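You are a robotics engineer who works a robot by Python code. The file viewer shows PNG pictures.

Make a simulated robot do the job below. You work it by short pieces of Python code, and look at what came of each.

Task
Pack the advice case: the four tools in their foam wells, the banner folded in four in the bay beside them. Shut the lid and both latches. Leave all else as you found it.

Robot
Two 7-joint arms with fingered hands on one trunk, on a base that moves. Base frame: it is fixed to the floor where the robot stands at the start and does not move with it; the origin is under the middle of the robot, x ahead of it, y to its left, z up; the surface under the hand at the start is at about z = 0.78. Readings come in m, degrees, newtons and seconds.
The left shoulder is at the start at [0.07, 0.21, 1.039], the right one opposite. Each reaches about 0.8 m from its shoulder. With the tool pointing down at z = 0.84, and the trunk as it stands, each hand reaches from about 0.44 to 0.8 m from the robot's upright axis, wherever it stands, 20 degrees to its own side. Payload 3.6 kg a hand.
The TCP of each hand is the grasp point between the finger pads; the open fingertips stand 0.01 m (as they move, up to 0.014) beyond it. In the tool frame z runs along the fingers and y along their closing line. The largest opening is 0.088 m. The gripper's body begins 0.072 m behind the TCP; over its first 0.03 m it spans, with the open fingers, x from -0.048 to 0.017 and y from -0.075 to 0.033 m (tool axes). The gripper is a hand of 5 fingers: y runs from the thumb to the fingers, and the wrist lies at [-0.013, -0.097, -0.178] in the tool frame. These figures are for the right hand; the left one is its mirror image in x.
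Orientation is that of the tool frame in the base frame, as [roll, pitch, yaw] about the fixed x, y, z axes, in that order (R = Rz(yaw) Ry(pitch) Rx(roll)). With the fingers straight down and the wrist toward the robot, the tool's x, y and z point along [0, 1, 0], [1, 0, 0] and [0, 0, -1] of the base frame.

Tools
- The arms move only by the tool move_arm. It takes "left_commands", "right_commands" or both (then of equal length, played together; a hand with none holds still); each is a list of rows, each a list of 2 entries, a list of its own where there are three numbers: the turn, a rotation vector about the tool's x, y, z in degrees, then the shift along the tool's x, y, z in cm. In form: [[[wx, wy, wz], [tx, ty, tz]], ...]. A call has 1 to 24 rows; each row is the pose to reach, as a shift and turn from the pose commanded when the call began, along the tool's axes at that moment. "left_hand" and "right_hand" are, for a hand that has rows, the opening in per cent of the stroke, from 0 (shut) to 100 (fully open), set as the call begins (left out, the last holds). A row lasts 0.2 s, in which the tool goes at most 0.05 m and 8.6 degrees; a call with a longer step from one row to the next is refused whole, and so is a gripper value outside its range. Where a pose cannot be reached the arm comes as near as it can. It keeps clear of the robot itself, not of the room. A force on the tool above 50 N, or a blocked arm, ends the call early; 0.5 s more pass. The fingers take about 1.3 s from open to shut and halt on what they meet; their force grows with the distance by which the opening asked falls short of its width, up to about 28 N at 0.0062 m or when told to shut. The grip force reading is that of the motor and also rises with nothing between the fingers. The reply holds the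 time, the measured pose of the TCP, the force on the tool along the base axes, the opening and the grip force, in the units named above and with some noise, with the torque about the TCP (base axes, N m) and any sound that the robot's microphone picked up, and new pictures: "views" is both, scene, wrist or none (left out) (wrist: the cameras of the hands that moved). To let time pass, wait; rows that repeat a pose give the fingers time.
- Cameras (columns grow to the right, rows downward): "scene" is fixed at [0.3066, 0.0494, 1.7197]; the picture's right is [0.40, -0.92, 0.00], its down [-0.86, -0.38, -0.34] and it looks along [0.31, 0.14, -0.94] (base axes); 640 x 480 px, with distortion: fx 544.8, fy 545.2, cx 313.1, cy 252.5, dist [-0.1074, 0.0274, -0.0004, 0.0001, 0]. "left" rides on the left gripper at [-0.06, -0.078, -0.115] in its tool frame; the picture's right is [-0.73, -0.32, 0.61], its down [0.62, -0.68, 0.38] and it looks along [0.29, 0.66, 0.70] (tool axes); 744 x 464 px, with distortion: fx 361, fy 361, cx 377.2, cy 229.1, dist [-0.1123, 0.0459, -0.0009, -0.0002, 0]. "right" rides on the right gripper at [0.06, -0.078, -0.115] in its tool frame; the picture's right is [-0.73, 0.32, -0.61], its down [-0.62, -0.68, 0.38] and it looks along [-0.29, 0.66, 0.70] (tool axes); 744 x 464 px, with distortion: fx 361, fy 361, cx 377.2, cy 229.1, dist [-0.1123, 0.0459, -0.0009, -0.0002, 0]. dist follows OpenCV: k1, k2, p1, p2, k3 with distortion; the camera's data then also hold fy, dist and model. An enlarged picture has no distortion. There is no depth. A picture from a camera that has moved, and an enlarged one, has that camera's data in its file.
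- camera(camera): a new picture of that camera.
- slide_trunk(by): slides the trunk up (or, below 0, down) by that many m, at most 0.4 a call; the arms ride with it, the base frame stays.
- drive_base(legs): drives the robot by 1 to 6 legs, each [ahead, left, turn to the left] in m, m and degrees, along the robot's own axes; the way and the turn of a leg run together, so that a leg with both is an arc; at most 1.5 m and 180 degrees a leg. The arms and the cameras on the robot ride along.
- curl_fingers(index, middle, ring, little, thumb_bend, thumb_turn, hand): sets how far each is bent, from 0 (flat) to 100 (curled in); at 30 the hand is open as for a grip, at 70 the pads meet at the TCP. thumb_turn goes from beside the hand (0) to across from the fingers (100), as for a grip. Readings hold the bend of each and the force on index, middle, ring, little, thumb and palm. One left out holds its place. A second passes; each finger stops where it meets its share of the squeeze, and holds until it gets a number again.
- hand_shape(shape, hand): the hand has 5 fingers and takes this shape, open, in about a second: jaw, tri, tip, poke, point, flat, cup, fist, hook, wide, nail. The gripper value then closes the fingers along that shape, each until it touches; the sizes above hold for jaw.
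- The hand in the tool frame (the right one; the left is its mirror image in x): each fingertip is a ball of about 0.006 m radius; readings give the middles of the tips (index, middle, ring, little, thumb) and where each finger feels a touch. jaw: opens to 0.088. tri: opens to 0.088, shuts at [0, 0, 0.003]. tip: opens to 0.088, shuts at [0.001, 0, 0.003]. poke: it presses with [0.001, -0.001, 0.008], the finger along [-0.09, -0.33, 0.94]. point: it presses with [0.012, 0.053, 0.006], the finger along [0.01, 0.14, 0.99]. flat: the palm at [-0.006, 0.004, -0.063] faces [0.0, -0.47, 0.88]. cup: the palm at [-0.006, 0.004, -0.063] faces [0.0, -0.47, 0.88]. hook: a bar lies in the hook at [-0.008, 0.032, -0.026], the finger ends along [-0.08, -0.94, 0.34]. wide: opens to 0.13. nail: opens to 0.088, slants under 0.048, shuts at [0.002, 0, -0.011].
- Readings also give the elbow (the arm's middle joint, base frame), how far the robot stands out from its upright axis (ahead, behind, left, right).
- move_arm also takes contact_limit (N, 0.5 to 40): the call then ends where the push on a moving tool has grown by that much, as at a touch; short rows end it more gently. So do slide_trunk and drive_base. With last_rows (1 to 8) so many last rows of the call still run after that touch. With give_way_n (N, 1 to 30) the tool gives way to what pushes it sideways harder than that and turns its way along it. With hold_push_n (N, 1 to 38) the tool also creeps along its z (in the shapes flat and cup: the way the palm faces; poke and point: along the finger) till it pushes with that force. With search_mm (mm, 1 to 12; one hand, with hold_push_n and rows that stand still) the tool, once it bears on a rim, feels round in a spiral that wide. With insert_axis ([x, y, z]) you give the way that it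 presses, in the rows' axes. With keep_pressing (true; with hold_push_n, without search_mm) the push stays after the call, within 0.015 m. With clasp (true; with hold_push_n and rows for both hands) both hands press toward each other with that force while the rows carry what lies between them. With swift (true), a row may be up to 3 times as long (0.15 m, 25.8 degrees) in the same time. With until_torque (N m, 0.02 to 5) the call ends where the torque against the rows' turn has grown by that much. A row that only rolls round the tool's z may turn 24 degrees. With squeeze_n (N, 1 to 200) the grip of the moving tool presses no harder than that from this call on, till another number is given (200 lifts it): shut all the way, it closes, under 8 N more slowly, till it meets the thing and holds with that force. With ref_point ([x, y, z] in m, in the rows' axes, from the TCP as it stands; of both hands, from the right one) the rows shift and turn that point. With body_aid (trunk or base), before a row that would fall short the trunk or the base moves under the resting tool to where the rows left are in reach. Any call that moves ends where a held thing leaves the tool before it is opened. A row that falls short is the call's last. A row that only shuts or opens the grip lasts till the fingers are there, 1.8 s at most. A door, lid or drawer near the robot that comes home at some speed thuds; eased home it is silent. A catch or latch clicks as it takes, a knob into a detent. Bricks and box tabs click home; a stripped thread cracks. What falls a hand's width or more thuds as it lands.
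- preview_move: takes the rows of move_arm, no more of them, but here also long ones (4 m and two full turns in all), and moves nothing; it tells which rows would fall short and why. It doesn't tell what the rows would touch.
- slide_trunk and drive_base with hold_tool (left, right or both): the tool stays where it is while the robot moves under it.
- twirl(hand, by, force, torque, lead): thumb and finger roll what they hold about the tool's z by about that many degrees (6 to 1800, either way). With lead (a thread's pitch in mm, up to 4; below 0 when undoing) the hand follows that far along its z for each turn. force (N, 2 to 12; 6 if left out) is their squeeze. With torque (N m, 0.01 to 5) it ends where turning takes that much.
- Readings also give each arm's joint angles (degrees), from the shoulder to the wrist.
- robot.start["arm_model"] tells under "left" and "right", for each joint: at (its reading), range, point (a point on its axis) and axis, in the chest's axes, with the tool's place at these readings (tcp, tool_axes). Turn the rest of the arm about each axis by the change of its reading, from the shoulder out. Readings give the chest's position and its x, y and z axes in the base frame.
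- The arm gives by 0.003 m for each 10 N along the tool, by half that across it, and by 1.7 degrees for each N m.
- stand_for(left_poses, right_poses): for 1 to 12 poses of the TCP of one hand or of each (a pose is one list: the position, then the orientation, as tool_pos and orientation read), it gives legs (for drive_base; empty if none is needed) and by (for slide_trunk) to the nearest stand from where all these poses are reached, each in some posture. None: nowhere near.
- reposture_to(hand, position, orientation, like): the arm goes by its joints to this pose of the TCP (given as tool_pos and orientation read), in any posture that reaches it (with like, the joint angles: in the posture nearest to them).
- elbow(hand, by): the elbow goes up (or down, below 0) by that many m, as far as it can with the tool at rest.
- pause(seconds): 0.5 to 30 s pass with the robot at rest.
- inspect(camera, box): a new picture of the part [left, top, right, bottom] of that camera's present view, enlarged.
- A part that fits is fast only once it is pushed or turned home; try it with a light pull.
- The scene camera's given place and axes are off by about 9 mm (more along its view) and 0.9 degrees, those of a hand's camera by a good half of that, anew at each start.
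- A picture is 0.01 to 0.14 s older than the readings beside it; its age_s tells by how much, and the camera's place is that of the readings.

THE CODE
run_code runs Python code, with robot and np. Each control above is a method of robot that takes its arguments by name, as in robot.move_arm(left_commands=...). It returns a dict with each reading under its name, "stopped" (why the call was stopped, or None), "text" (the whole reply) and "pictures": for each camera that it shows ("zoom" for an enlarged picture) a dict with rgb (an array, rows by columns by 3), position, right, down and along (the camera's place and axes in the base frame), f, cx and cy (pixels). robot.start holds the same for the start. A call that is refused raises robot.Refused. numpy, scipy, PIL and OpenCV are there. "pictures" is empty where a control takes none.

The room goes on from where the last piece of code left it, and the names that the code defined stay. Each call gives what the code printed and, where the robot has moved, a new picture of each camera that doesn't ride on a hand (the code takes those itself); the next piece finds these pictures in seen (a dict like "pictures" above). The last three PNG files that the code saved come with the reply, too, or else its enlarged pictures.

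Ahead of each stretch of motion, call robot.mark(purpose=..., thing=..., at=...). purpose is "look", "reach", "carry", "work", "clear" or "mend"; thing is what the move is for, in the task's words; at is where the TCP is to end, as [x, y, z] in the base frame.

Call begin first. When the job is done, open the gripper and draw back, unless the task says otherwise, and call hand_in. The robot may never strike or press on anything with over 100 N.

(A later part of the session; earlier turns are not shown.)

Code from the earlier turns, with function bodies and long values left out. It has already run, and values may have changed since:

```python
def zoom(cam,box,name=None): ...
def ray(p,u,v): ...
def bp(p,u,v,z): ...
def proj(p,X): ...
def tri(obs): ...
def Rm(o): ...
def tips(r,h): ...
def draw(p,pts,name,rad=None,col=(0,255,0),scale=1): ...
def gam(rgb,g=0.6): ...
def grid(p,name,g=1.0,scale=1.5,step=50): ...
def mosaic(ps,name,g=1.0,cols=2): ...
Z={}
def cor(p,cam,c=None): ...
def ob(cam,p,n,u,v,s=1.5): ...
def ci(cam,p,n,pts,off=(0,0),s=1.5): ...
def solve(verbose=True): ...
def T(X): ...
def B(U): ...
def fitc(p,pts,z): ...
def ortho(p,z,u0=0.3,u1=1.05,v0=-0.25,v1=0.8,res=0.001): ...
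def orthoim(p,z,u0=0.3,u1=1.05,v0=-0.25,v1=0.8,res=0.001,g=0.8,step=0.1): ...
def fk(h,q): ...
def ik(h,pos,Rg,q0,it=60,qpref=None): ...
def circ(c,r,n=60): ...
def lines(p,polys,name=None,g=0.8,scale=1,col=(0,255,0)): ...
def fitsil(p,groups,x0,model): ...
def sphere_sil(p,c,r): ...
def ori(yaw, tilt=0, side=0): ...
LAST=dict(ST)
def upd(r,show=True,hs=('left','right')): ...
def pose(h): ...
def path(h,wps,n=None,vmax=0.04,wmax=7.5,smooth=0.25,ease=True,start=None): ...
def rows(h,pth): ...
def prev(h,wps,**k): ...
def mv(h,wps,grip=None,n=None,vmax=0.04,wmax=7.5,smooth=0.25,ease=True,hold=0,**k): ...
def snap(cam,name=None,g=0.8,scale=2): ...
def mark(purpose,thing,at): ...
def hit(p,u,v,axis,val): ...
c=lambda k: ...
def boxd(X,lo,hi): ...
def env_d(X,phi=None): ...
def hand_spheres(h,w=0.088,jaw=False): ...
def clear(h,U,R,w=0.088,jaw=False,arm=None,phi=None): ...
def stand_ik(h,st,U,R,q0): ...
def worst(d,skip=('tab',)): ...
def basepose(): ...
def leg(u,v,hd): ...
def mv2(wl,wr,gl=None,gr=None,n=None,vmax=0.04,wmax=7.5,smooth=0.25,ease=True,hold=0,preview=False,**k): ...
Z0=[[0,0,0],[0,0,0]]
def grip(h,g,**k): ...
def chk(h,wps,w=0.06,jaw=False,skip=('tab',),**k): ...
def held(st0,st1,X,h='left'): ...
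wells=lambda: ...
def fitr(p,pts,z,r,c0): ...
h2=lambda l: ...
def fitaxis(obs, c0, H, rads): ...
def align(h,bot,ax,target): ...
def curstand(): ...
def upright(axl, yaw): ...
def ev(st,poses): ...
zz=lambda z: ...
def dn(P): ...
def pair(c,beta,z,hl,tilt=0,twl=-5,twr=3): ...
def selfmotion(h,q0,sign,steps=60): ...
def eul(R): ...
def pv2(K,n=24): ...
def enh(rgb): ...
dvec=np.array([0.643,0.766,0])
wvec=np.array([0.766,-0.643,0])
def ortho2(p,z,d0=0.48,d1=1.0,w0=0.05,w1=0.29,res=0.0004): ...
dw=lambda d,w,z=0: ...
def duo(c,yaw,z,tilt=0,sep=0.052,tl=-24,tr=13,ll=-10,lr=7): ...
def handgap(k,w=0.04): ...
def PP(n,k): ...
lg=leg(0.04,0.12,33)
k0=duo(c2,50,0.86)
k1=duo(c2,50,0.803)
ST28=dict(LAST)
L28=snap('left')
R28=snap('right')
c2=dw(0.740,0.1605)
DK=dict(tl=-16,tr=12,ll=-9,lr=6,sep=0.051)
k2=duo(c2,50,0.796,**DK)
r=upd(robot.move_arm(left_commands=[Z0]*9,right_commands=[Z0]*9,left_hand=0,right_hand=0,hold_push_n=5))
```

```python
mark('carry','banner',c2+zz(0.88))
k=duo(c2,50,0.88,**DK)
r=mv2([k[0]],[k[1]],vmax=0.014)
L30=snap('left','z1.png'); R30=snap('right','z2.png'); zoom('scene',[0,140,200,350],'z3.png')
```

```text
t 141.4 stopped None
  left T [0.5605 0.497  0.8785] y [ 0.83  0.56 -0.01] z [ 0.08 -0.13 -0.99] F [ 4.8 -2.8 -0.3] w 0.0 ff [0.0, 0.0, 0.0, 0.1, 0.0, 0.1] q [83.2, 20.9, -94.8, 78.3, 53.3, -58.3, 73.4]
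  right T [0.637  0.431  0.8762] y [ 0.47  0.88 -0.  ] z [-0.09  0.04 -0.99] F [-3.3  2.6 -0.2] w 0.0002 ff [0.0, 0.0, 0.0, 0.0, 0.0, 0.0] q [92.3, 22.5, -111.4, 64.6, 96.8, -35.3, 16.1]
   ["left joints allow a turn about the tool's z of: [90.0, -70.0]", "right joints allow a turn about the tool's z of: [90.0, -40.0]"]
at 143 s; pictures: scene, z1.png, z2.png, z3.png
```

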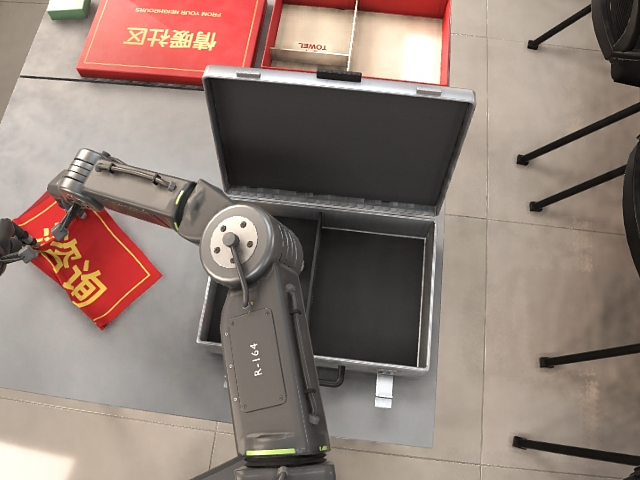

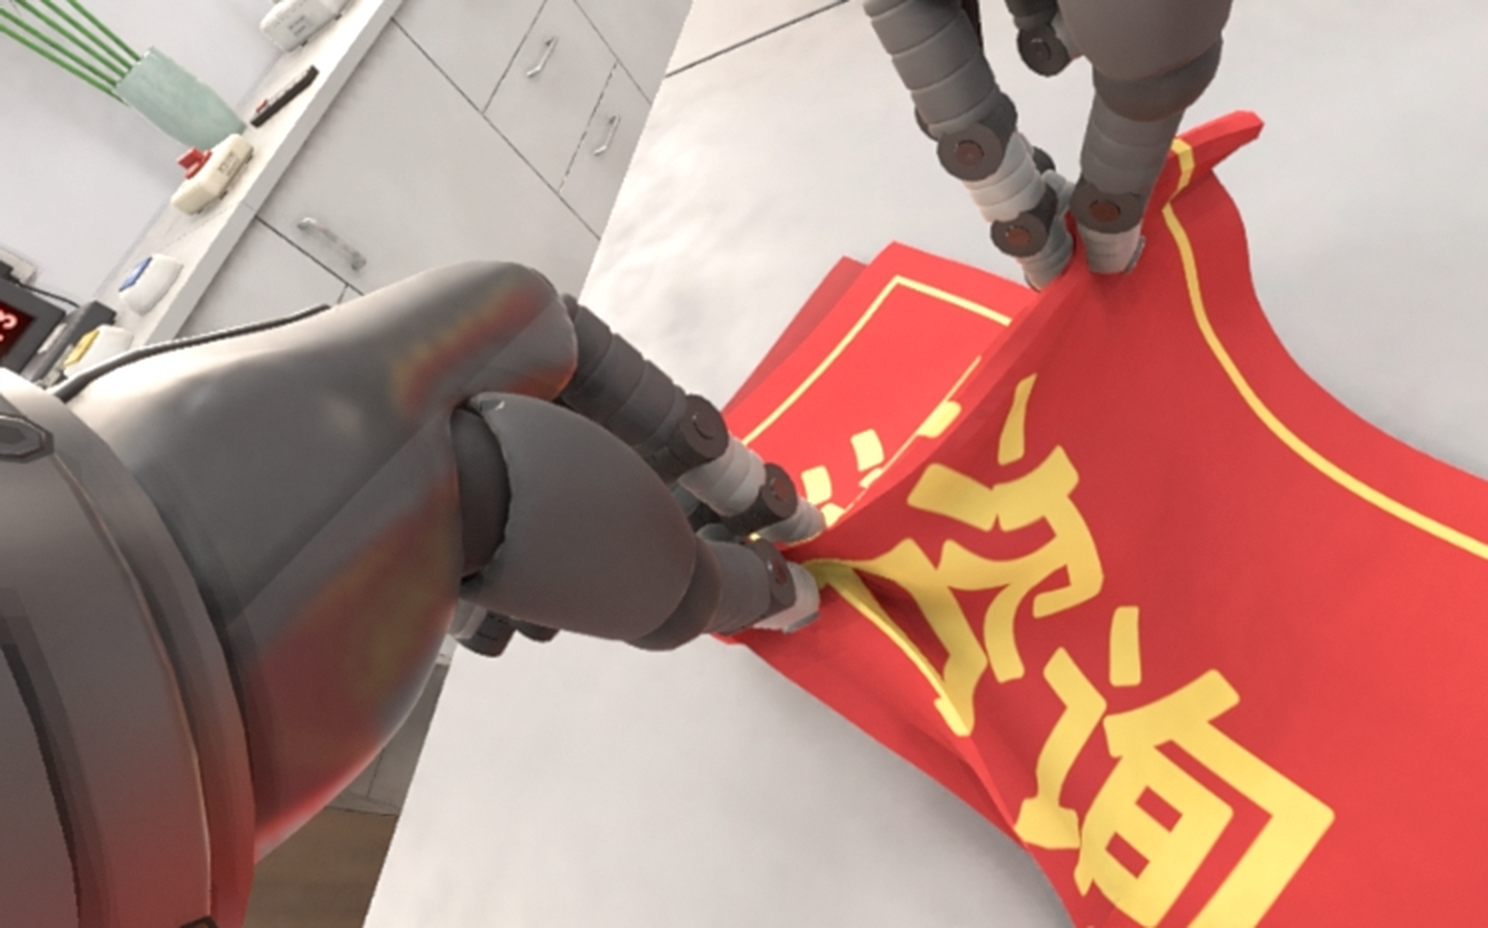

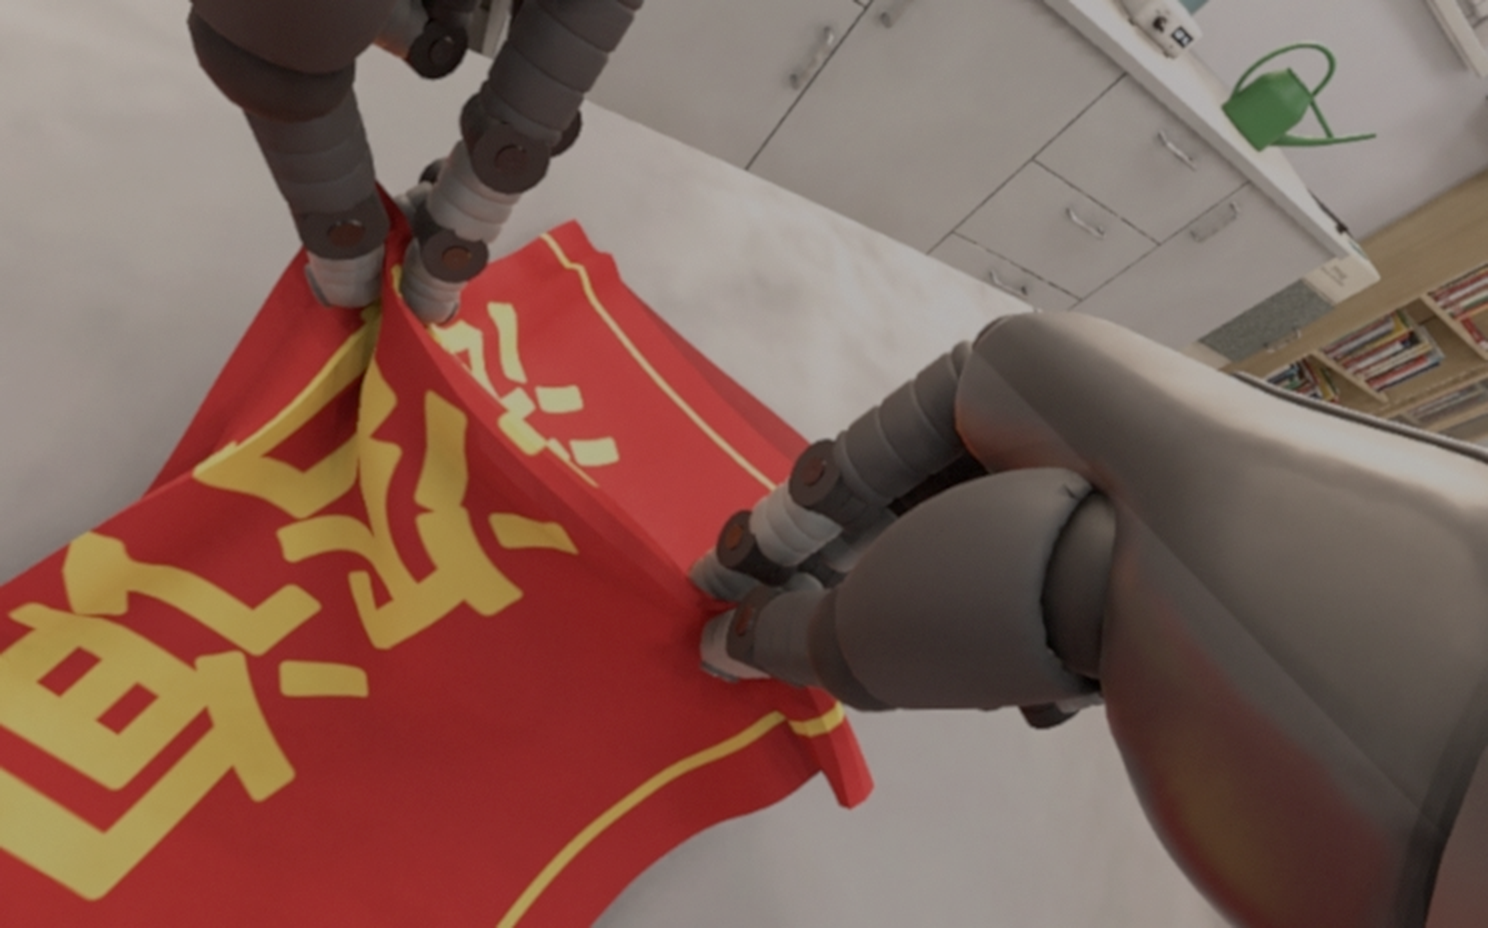

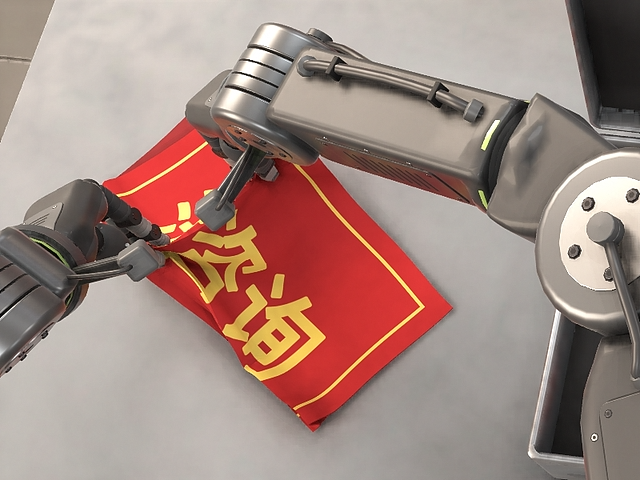

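```python
DK=dict(tl=-18,tr=13,ll=-9,lr=6,sep=0.049)
K=[duo(c2,50,0.90,**DK),duo(c2,50,1.0,**DK),duo([0.546,0.405],39,1.09,**DK)]
print(handgap(K[0]),pv2(K))
mark('carry','banner',[0.546,0.405,1.09])
r=mv2([k[0] for k in K],[k[1] for k in K],vmax=0.02,wmax=4)
L31=snap('left','z1.png'); R31=snap('right','z2.png'); ST31=dict(LAST)
```

```text
(np.float64(0.014), (np.int64(26), np.int64(26))) ['every row is in reach']
t 146.8 stopped None
  left T [0.5129 0.4443 1.0896] y [0.93 0.36 0.  ] z [ 0.06 -0.15 -0.99] F [ 2.5 -2.9 -0.3] w 0.0 ff [0.0, 0.0, 0.1, 0.0, 0.0, 0.0] q [107.5, 26.5, -90.3, 92.6, 79.1, -69.0, 61.4]
  right T [0.577  0.3658 1.0903] y [0.61 0.79 0.  ] z [-0.08  0.06 -1.  ] F [-2.4  3.2 -0.5] w 0.0002 ff [0.1, 0.1, 0.0, 0.0, 0.0, 0.0] q [122.1, 35.9, -111.1, 93.8, 96.2, -54.5, 42.0]
   ["left joints allow a turn about the tool's z of: [90.0, -70.0]", "right joints allow a turn about the tool's z of: [80.0, -80.0]"]
at 148 s; pictures: scene, z1.png, z2.png
```

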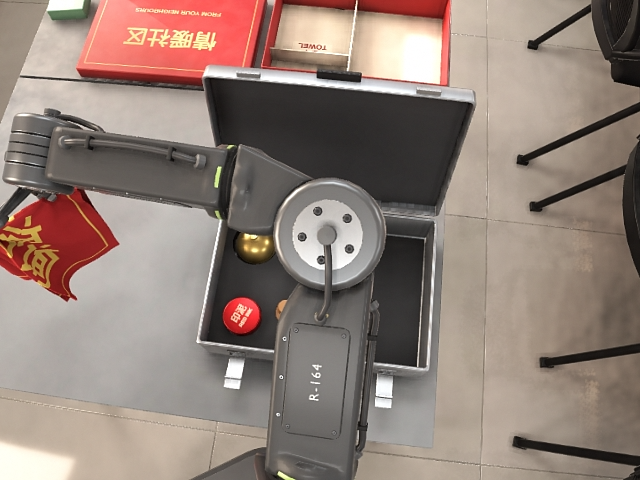

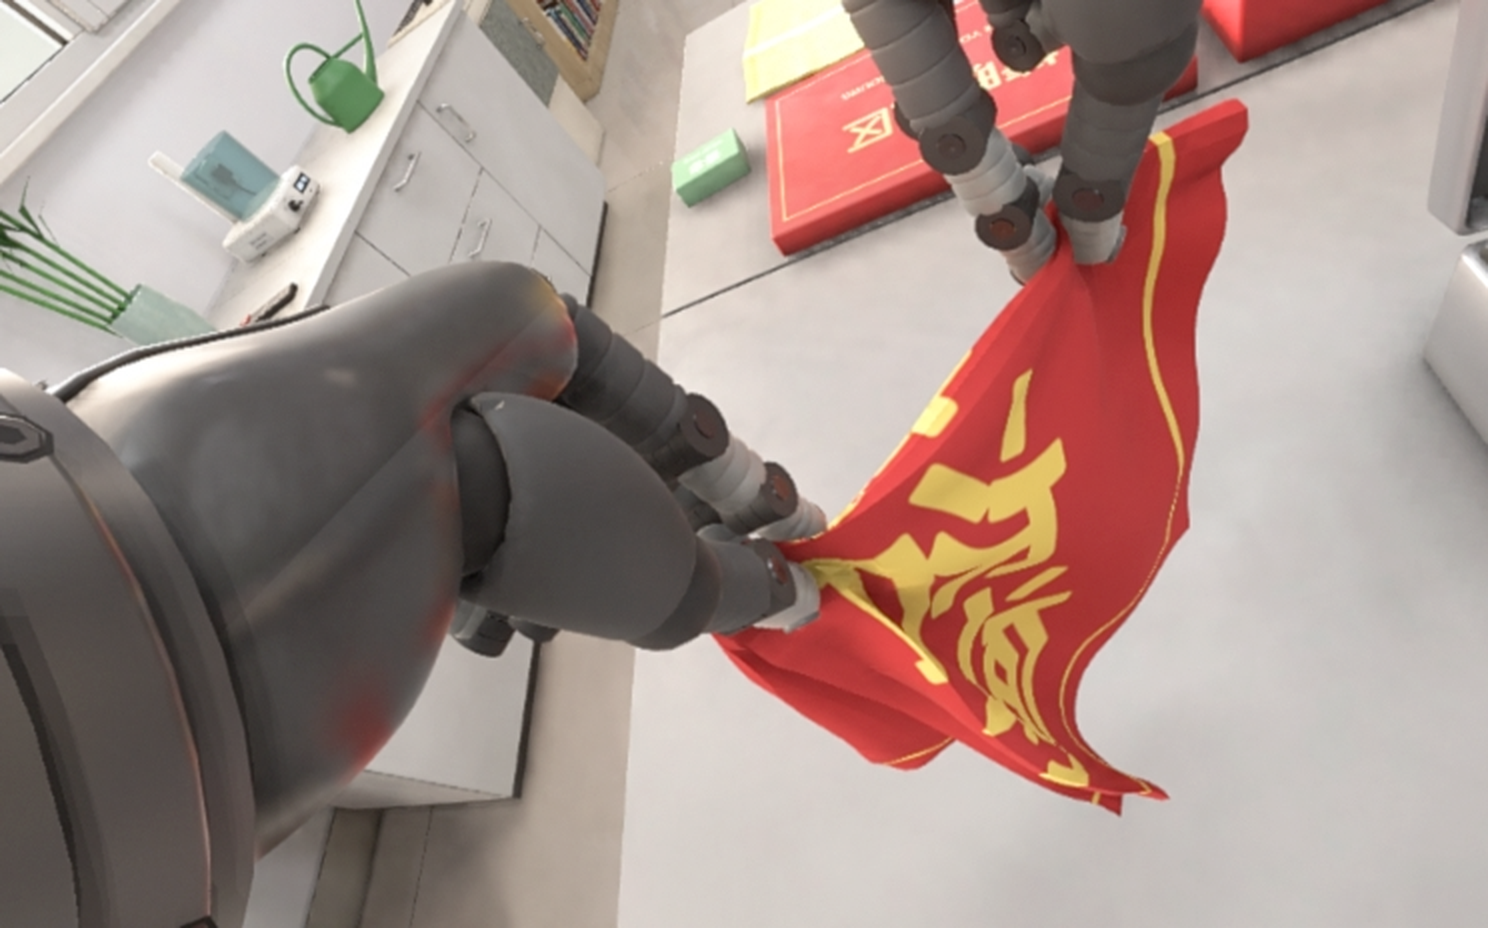

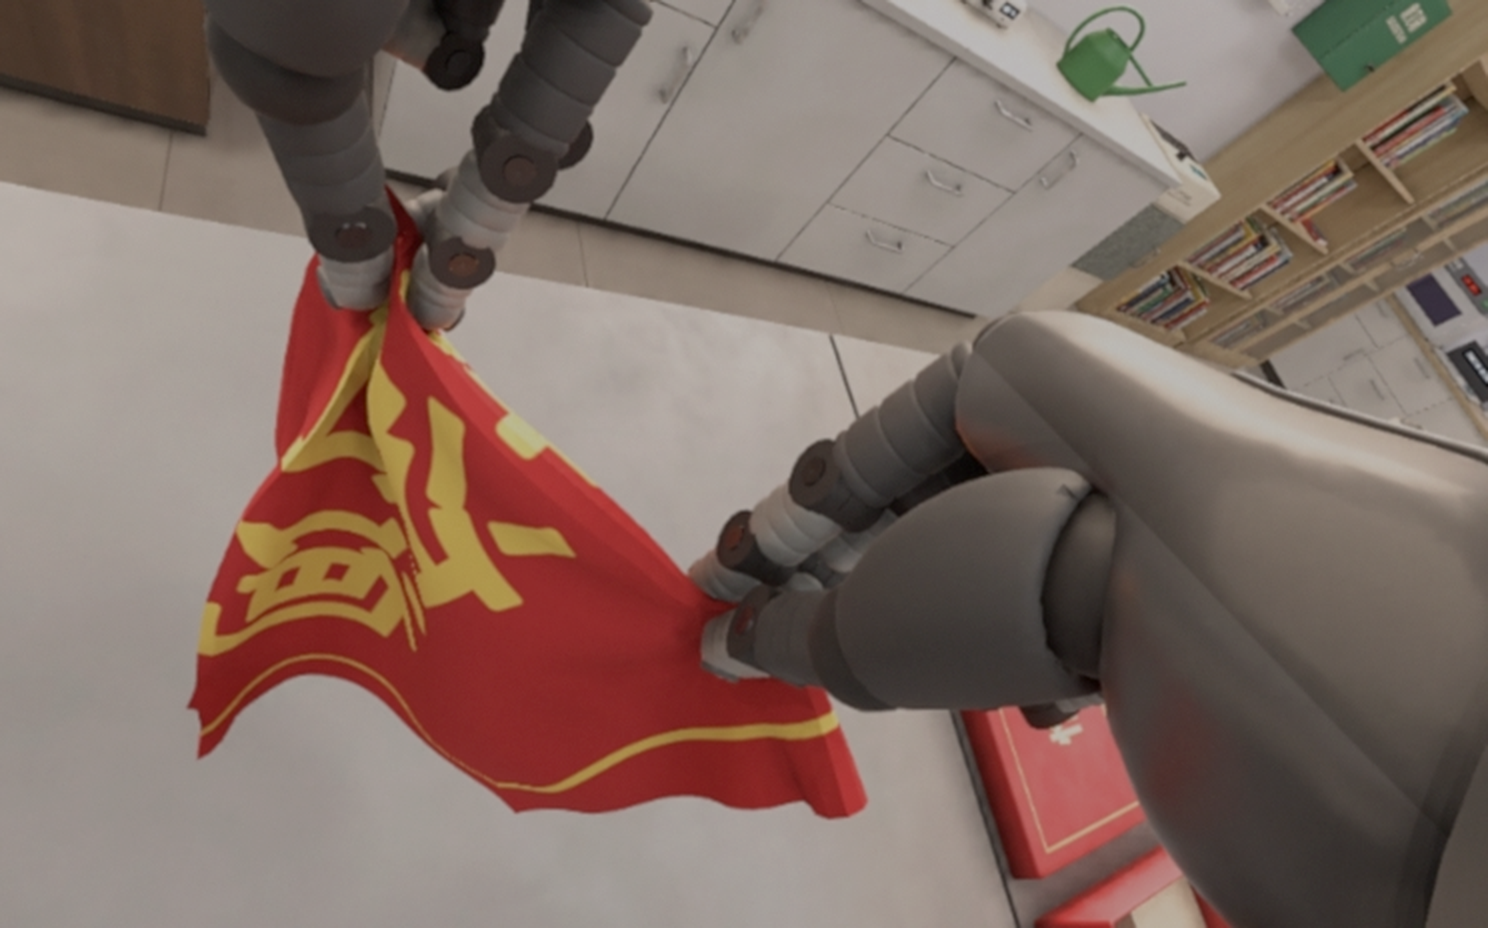

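```python
Z['s31']=zoom('scene',[0,170,160,310],'z1.png')
ql=cor(L31,'left'); qr=cor(R31,'right')
cT=(T(ST31['left_tool_pos'])+T(ST31['right_tool_pos']))/2; fw=np.array([np.cos(np.radians(39)),np.sin(np.radians(39)),0]); lf=np.array([-fw[1],fw[0],0])
def loc(X): X=T(X)-cT; return np.array([X@fw,X@lf,X[2]])
for n,a_,b_ in [('nearL a',(1168,798),(200,757)),('nearL b',(1120,815),(189,706)),('nearR',(1189,522),(517,812)),('topR',(1245,108),(864,802)),('nearmid',(1078,700),(320,675))]:
    X,e=tri([(ql,a_[0]/2,a_[1]/2),(qr,b_[0]/2,b_[1]/2)]); print(n,loc(X),e)
for z in (0.88,0.9,0.92): print('farL',loc(bp(ql,915/2,768/2,z)))
```

```text
nearL a [-0.0664  0.0213 -0.1905] [0.0011, 0.0011]
nearL b [-0.0585  0.0374 -0.191 ] [0.0011, 0.0011]
nearR [-0.0063 -0.0759 -0.2014] [0.0008, 0.0008]
topR [-0.0101 -0.0937 -0.0016] [0.0024, 0.0024]
nearmid [-0.0248  0.0156 -0.1774] [0.0016, 0.0016]
farL [ 0.0159  0.0832 -0.2099]
farL [ 0.0096  0.0806 -0.1899]
farL [ 0.0032  0.078  -0.1699]
at 148 s; pictures: z1.png
```

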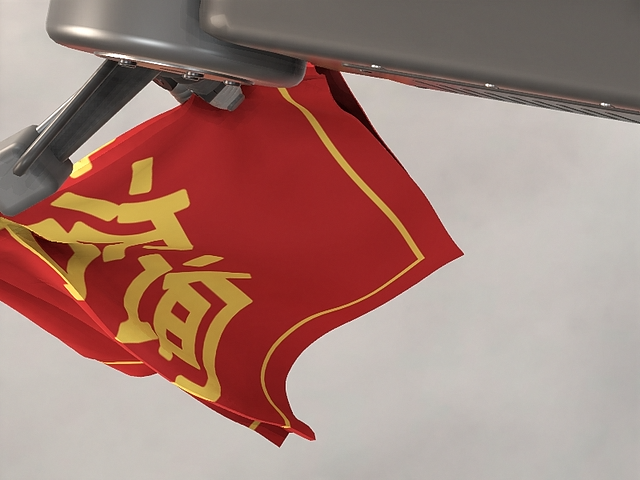

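```python
mark('carry','banner',[0.57,-0.07,1.09])
lg=leg(-0.005,0.0,-4); print(lg)
r=upd(robot.drive_base(legs=[lg])); print(basepose(),T(r['left_elbow']),T(r['right_elbow']))
L32=snap('left','z1.png'); R32=snap('right','z2.png'); ST32=dict(LAST)
```

```text
[-0.07072927399720791, -0.11048617663023083, -37.49999999999999]
t 150.3 stopped None
  left T [ 0.5698 -0.0325  1.0904] y [ 0.96 -0.28  0.  ] z [-0.04 -0.15 -0.99] F [-0.2 -3.3 -0.1] w 0.0 ff [0.1, 0.0, 0.0, 0.0, 0.0, 0.1] q [107.5, 26.4, -90.2, 92.4, 79.2, -69.1, 61.4]
  right T [ 0.5728 -0.1326  1.0903] y [ 0.97  0.25 -0.  ] z [-0.03  0.1  -1.  ] F [-0.2  4.  -0.8] w 0.0002 ff [0.1, 0.0, 0.0, 0.1, 0.0, 0.0] q [122.1, 35.9, -111.1, 93.8, 96.3, -54.5, 41.9]
(array([-0.0044,  0.0062]), np.float64(-4.1)) [0.3654 0.2979 1.2216] [ 0.2675 -0.3862  1.2692]
at 152 s; pictures: scene, z1.png, z2.png
```

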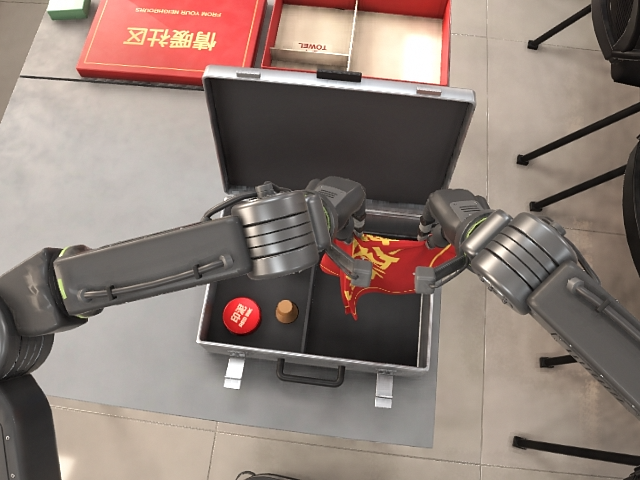

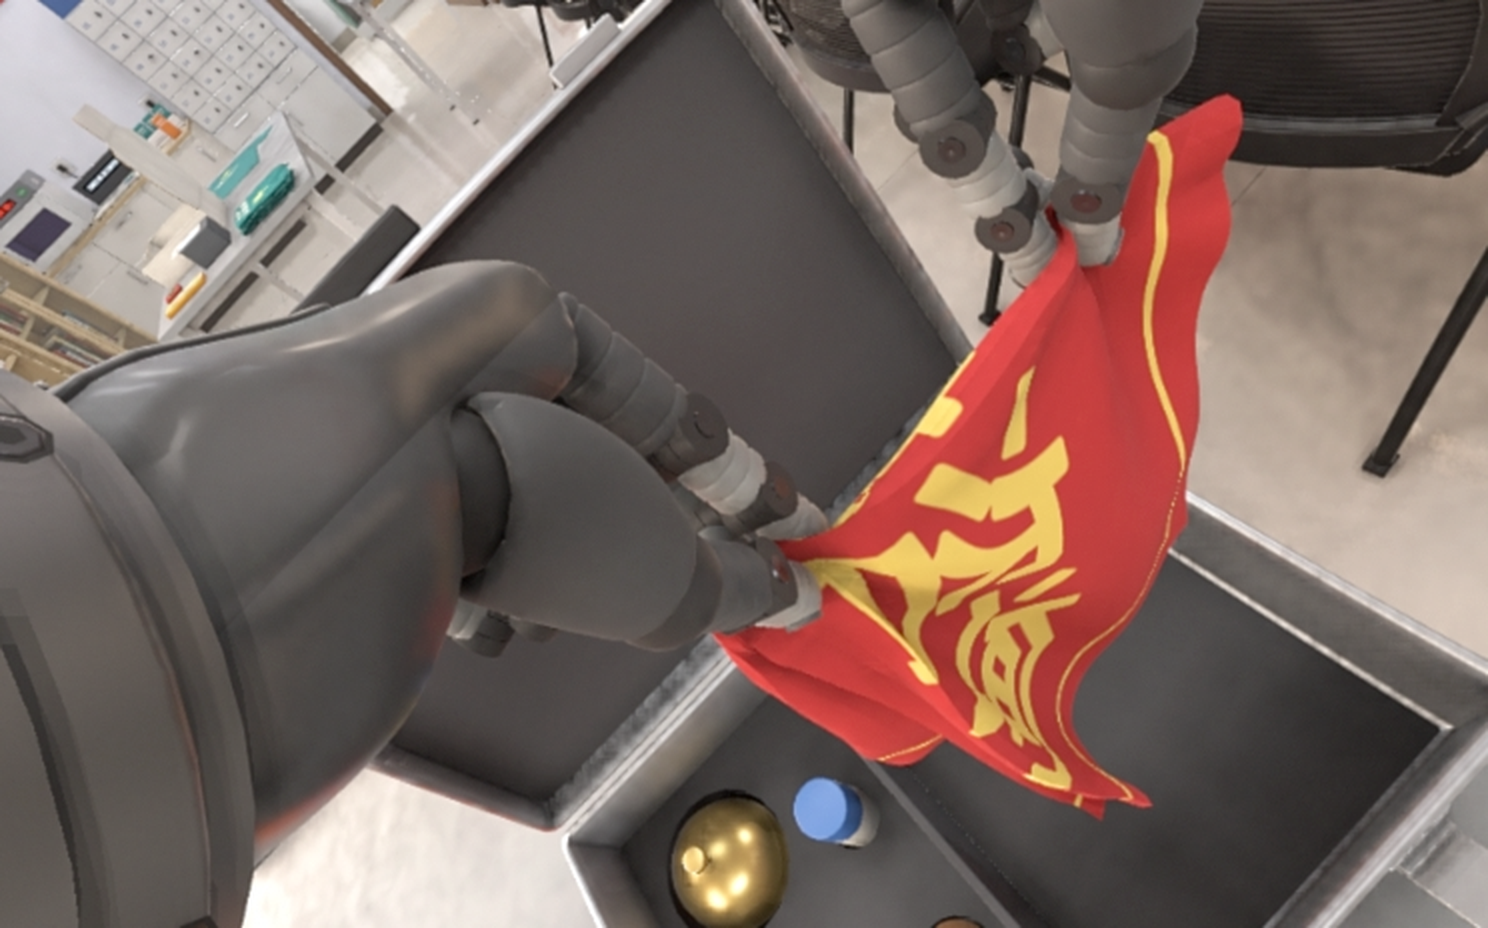

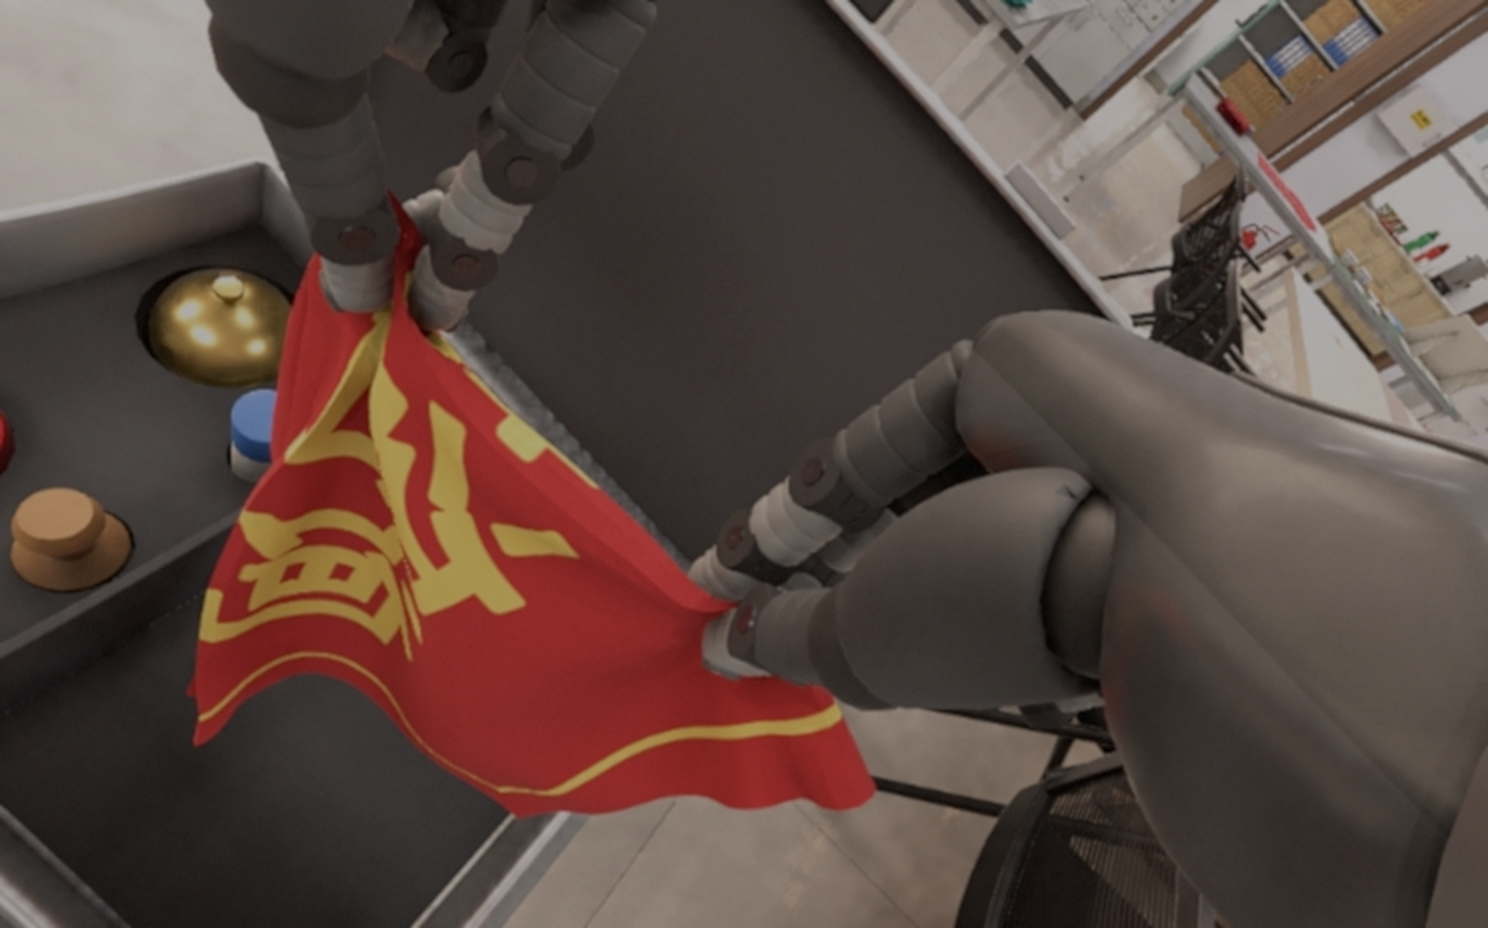

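```python
K=[duo([0.535,-0.062],-22,1.07,**DK),duo([0.52,-0.058],-28,1.005,**DK),duo([0.492,-0.062],-22,1.003,**DK),duo([0.472,-0.077],-2,1.002,**DK)]
print(pv2(K)); 
KE=[duo([0.50,-0.077],0,0.975,**DK),duo([0.615,-0.075],0,0.85,5,**DK),duo([0.648,-0.075],0,0.826,10,**DK)]
print(pv2(K+KE))
for k in KE[1:]: print(clear('left',*k[0],0.025),clear('right',*k[1],0.025))
```

```text
['every row is in reach']
['every row is in reach']
{'lid': (0.049, 6), 'wl': (0.155, 23), 'wr': (0.128, 2), 'wf': (0.104, 26), 'wb': (0.044, 6), 'div': (0.028, 9), 'tab': (0.061, 8), 'gift': (0.336, 6)} {'lid': (0.049, 6), 'wl': (0.277, 26), 'wr': (0.027, 22), 'wf': (0.102, 26), 'wb': (0.045, 6), 'div': (0.122, 1), 'tab': (0.061, 8), 'gift': (0.337, 6)}
{'lid': (0.015, 6), 'wl': (0.136, 25), 'wr': (0.125, 2), 'wf': (0.09, 26), 'wb': (0.008, 6), 'div': (0.011, 22), 'tab': (0.035, 8), 'gift': (0.306, 6)} {'lid': (0.016, 6), 'wl': (0.267, 26), 'wr': (0.008, 22), 'wf': (0.089, 26), 'wb': (0.009, 6), 'div': (0.118, 2), 'tab': (0.035, 8), 'gift': (0.307, 6)}
at 152 s; pictures: scene
```

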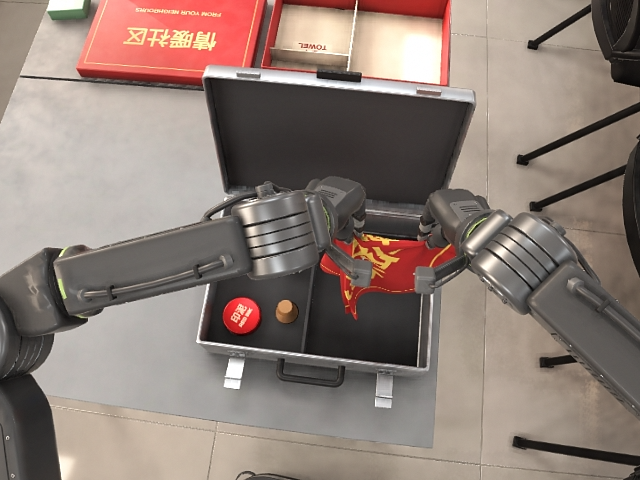

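```python
K=[duo([0.54,-0.062],-22,1.075,**DK),duo([0.522,-0.058],-28,1.014,**DK),duo([0.492,-0.062],-22,1.012,**DK),duo([0.472,-0.077],-2,1.012,**DK)]
mark('carry','banner',[0.472,-0.077,1.012])
r=mv2([k[0] for k in K],[k[1] for k in K],vmax=0.012,wmax=3.5)
L33=snap('left','z1.png'); R33=snap('right','z2.png'); ST33=dict(LAST); zoom('scene',[280,250,460,400],'z3.png')
```

```text
t 156.7 stopped None
  left T [ 0.4743 -0.0284  1.0117] y [ 0.94 -0.34  0.  ] z [-0.05 -0.15 -0.99] F [-0.1 -2.6  0.7] w 0.0 ff [0.1, 0.0, 0.0, 0.0, 0.1, 0.0] q [100.0, 33.7, -91.4, 118.6, 66.0, -70.3, 78.1]
  right T [ 0.4695 -0.1263  1.0114] y [0.98 0.19 0.  ] z [-0.02  0.1  -0.99] F [-1.   2.  -0.1] w 0.0002 ff [0.1, 0.0, 0.0, 0.0, 0.0, 0.1] q [127.1, 43.5, -122.3, 124.1, 74.3, -50.0, 74.5]
   ["left joints allow a turn about the tool's z of: [120.0, -100.0]", "right joints allow a turn about the tool's z of: [110.0, -120.0]"]
at 159 s; pictures: scene, z1.png, z2.png, z3.png
```

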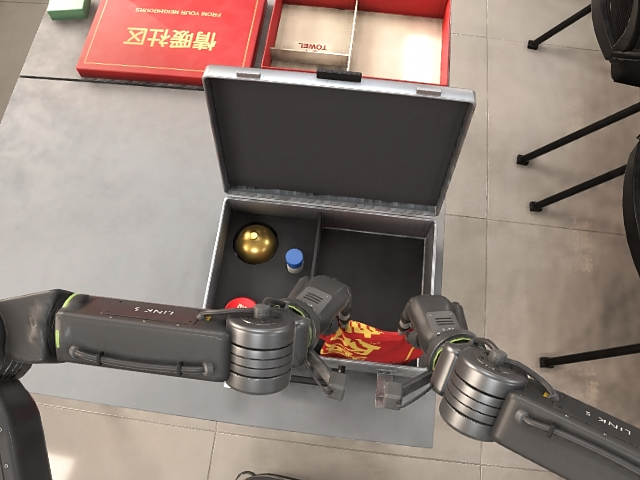

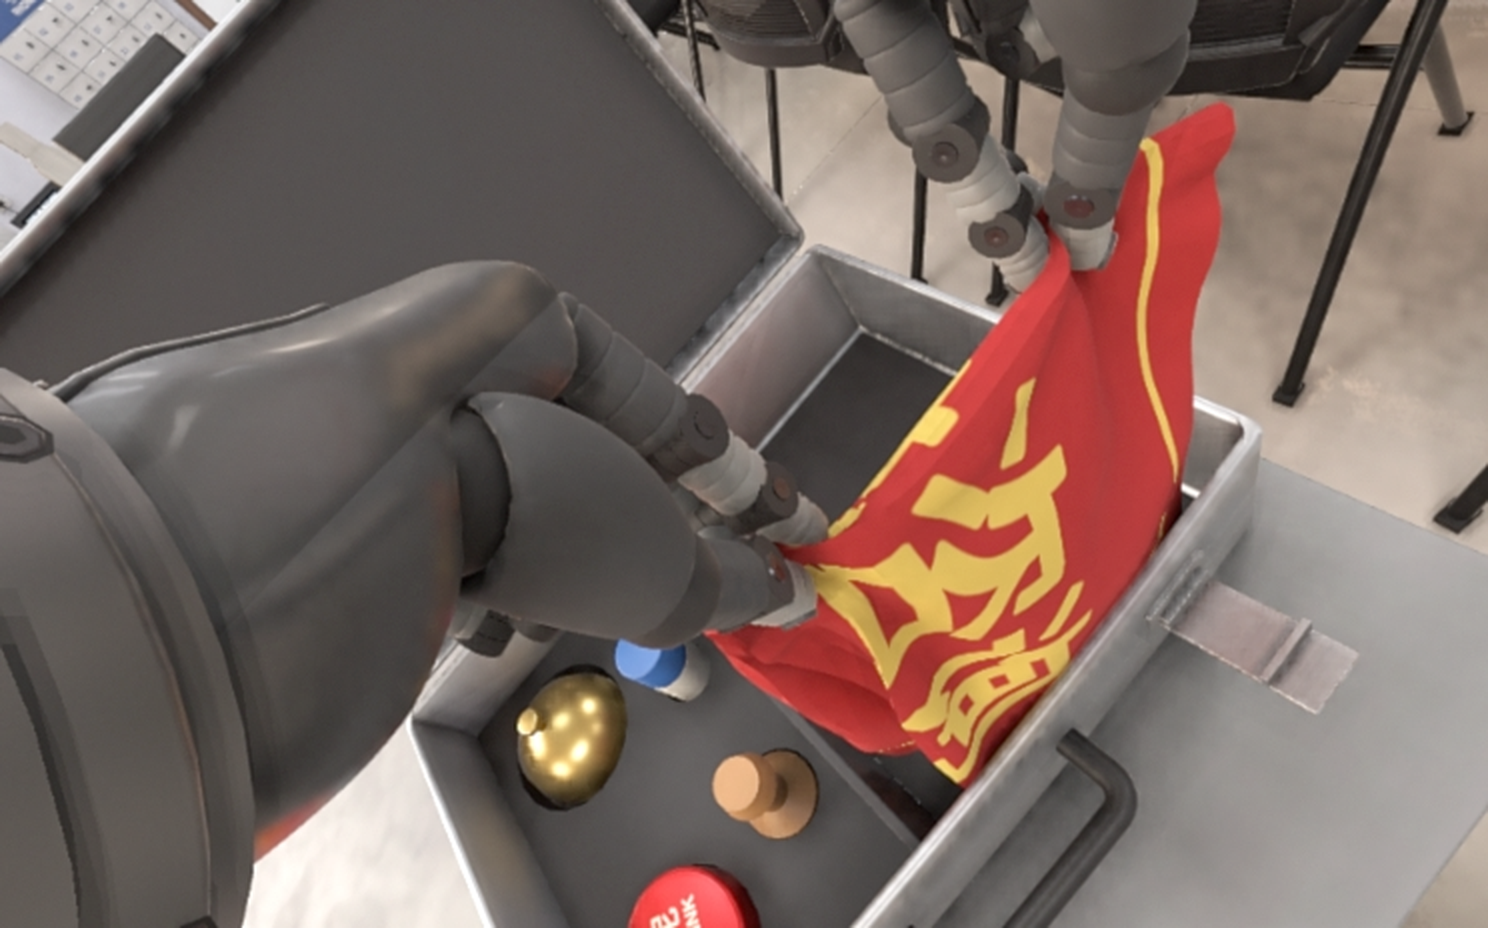

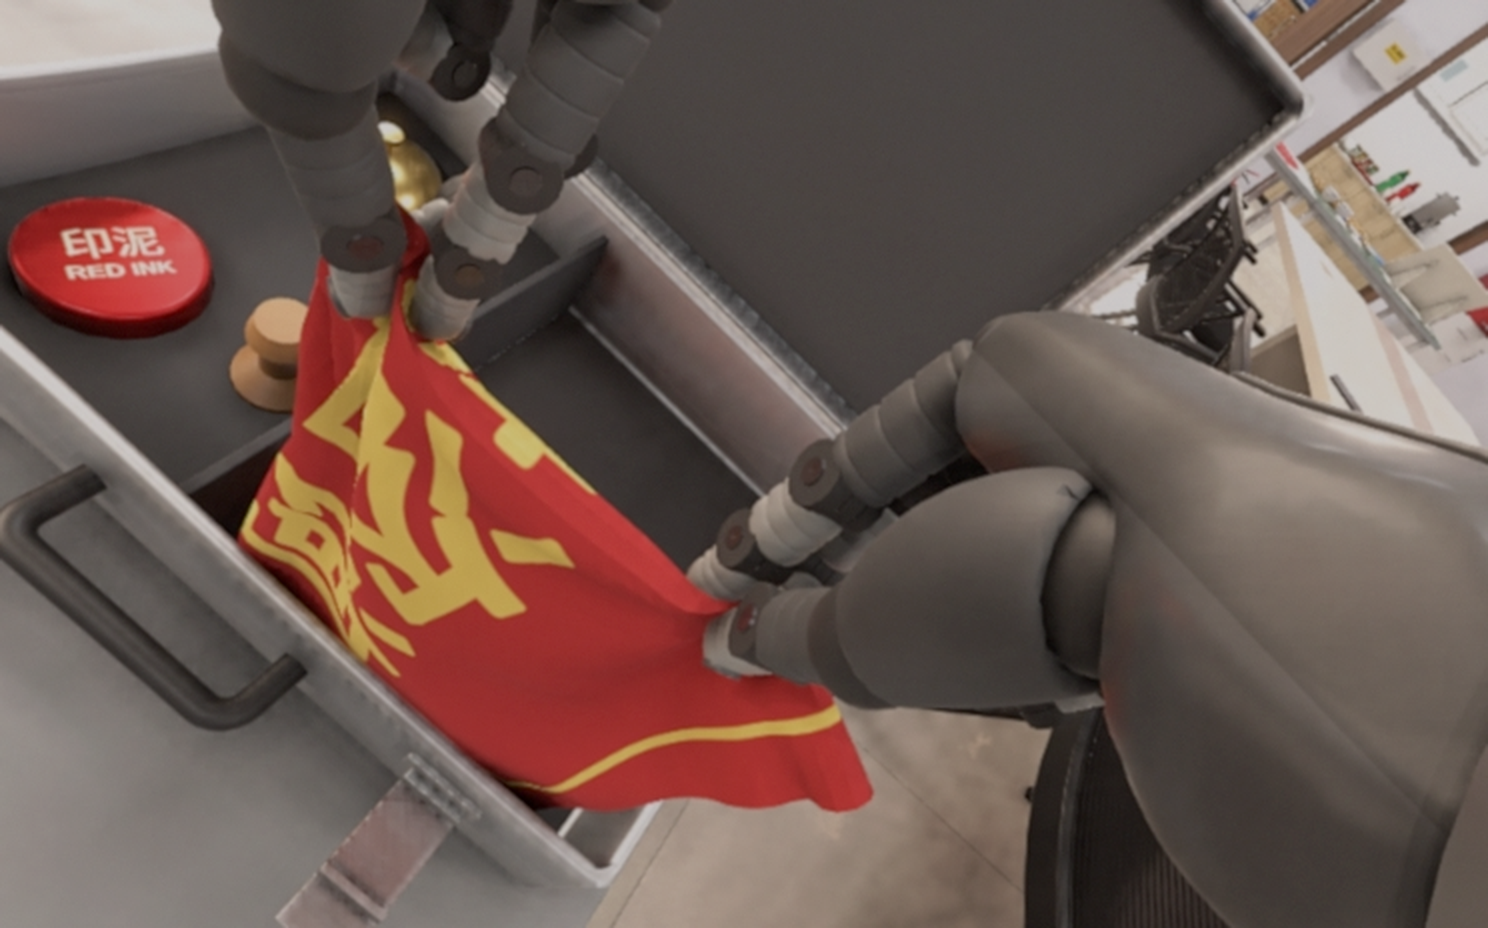

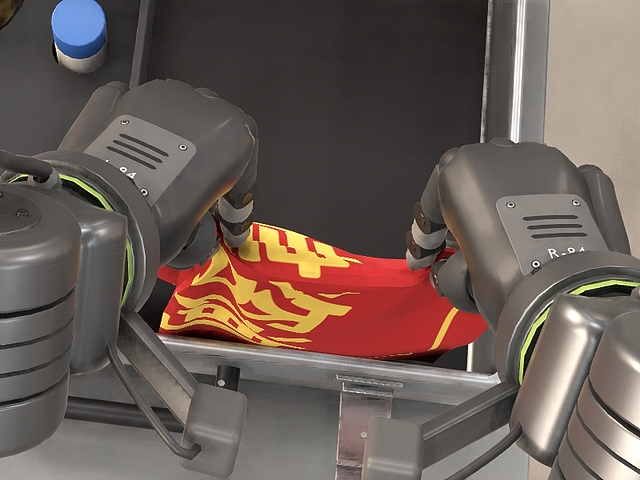

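```python
KE=[duo([0.483,-0.076],0,0.995,**DK),duo([0.508,-0.075],0,0.973,**DK),duo([0.62,-0.074],0,0.862,6,**DK)]
mark('carry','banner',[0.648,-0.074,0.827])
r=mv2([k[0] for k in KE],[k[1] for k in KE],vmax=0.012,wmax=3.5)
L34=snap('left','z1.png'); R34=snap('right','z2.png'); ST34=dict(LAST); zoom('scene',[280,210,480,390],'z3.png')
```

```text
t 163.1 stopped None
  left T [ 0.6198 -0.0252  0.8613] y [ 0.95 -0.31  0.1 ] z [ 0.05 -0.15 -0.99] F [ 0.2 -2.7  0.6] w 0.0 ff [0.0, 0.1, 0.0, 0.1, 0.0, 0.1] q [83.9, 24.8, -100.8, 85.6, 48.2, -46.9, 69.1]
  right T [ 0.6188 -0.1229  0.8618] y [0.97 0.23 0.1 ] z [ 0.08  0.1  -0.99] F [0.  3.5 0.1] w 0.0002 ff [0.1, 0.0, 0.0, 0.1, 0.0, 0.0] q [100.3, 27.1, -125.8, 87.2, 56.2, -29.2, 72.5]
   ["left joints allow a turn about the tool's z of: [20.0, -100.0]", "right joints allow a turn about the tool's z of: [110.0, -10.0]"]
at 163 s; pictures: scene, z1.png, z2.png, z3.png
```

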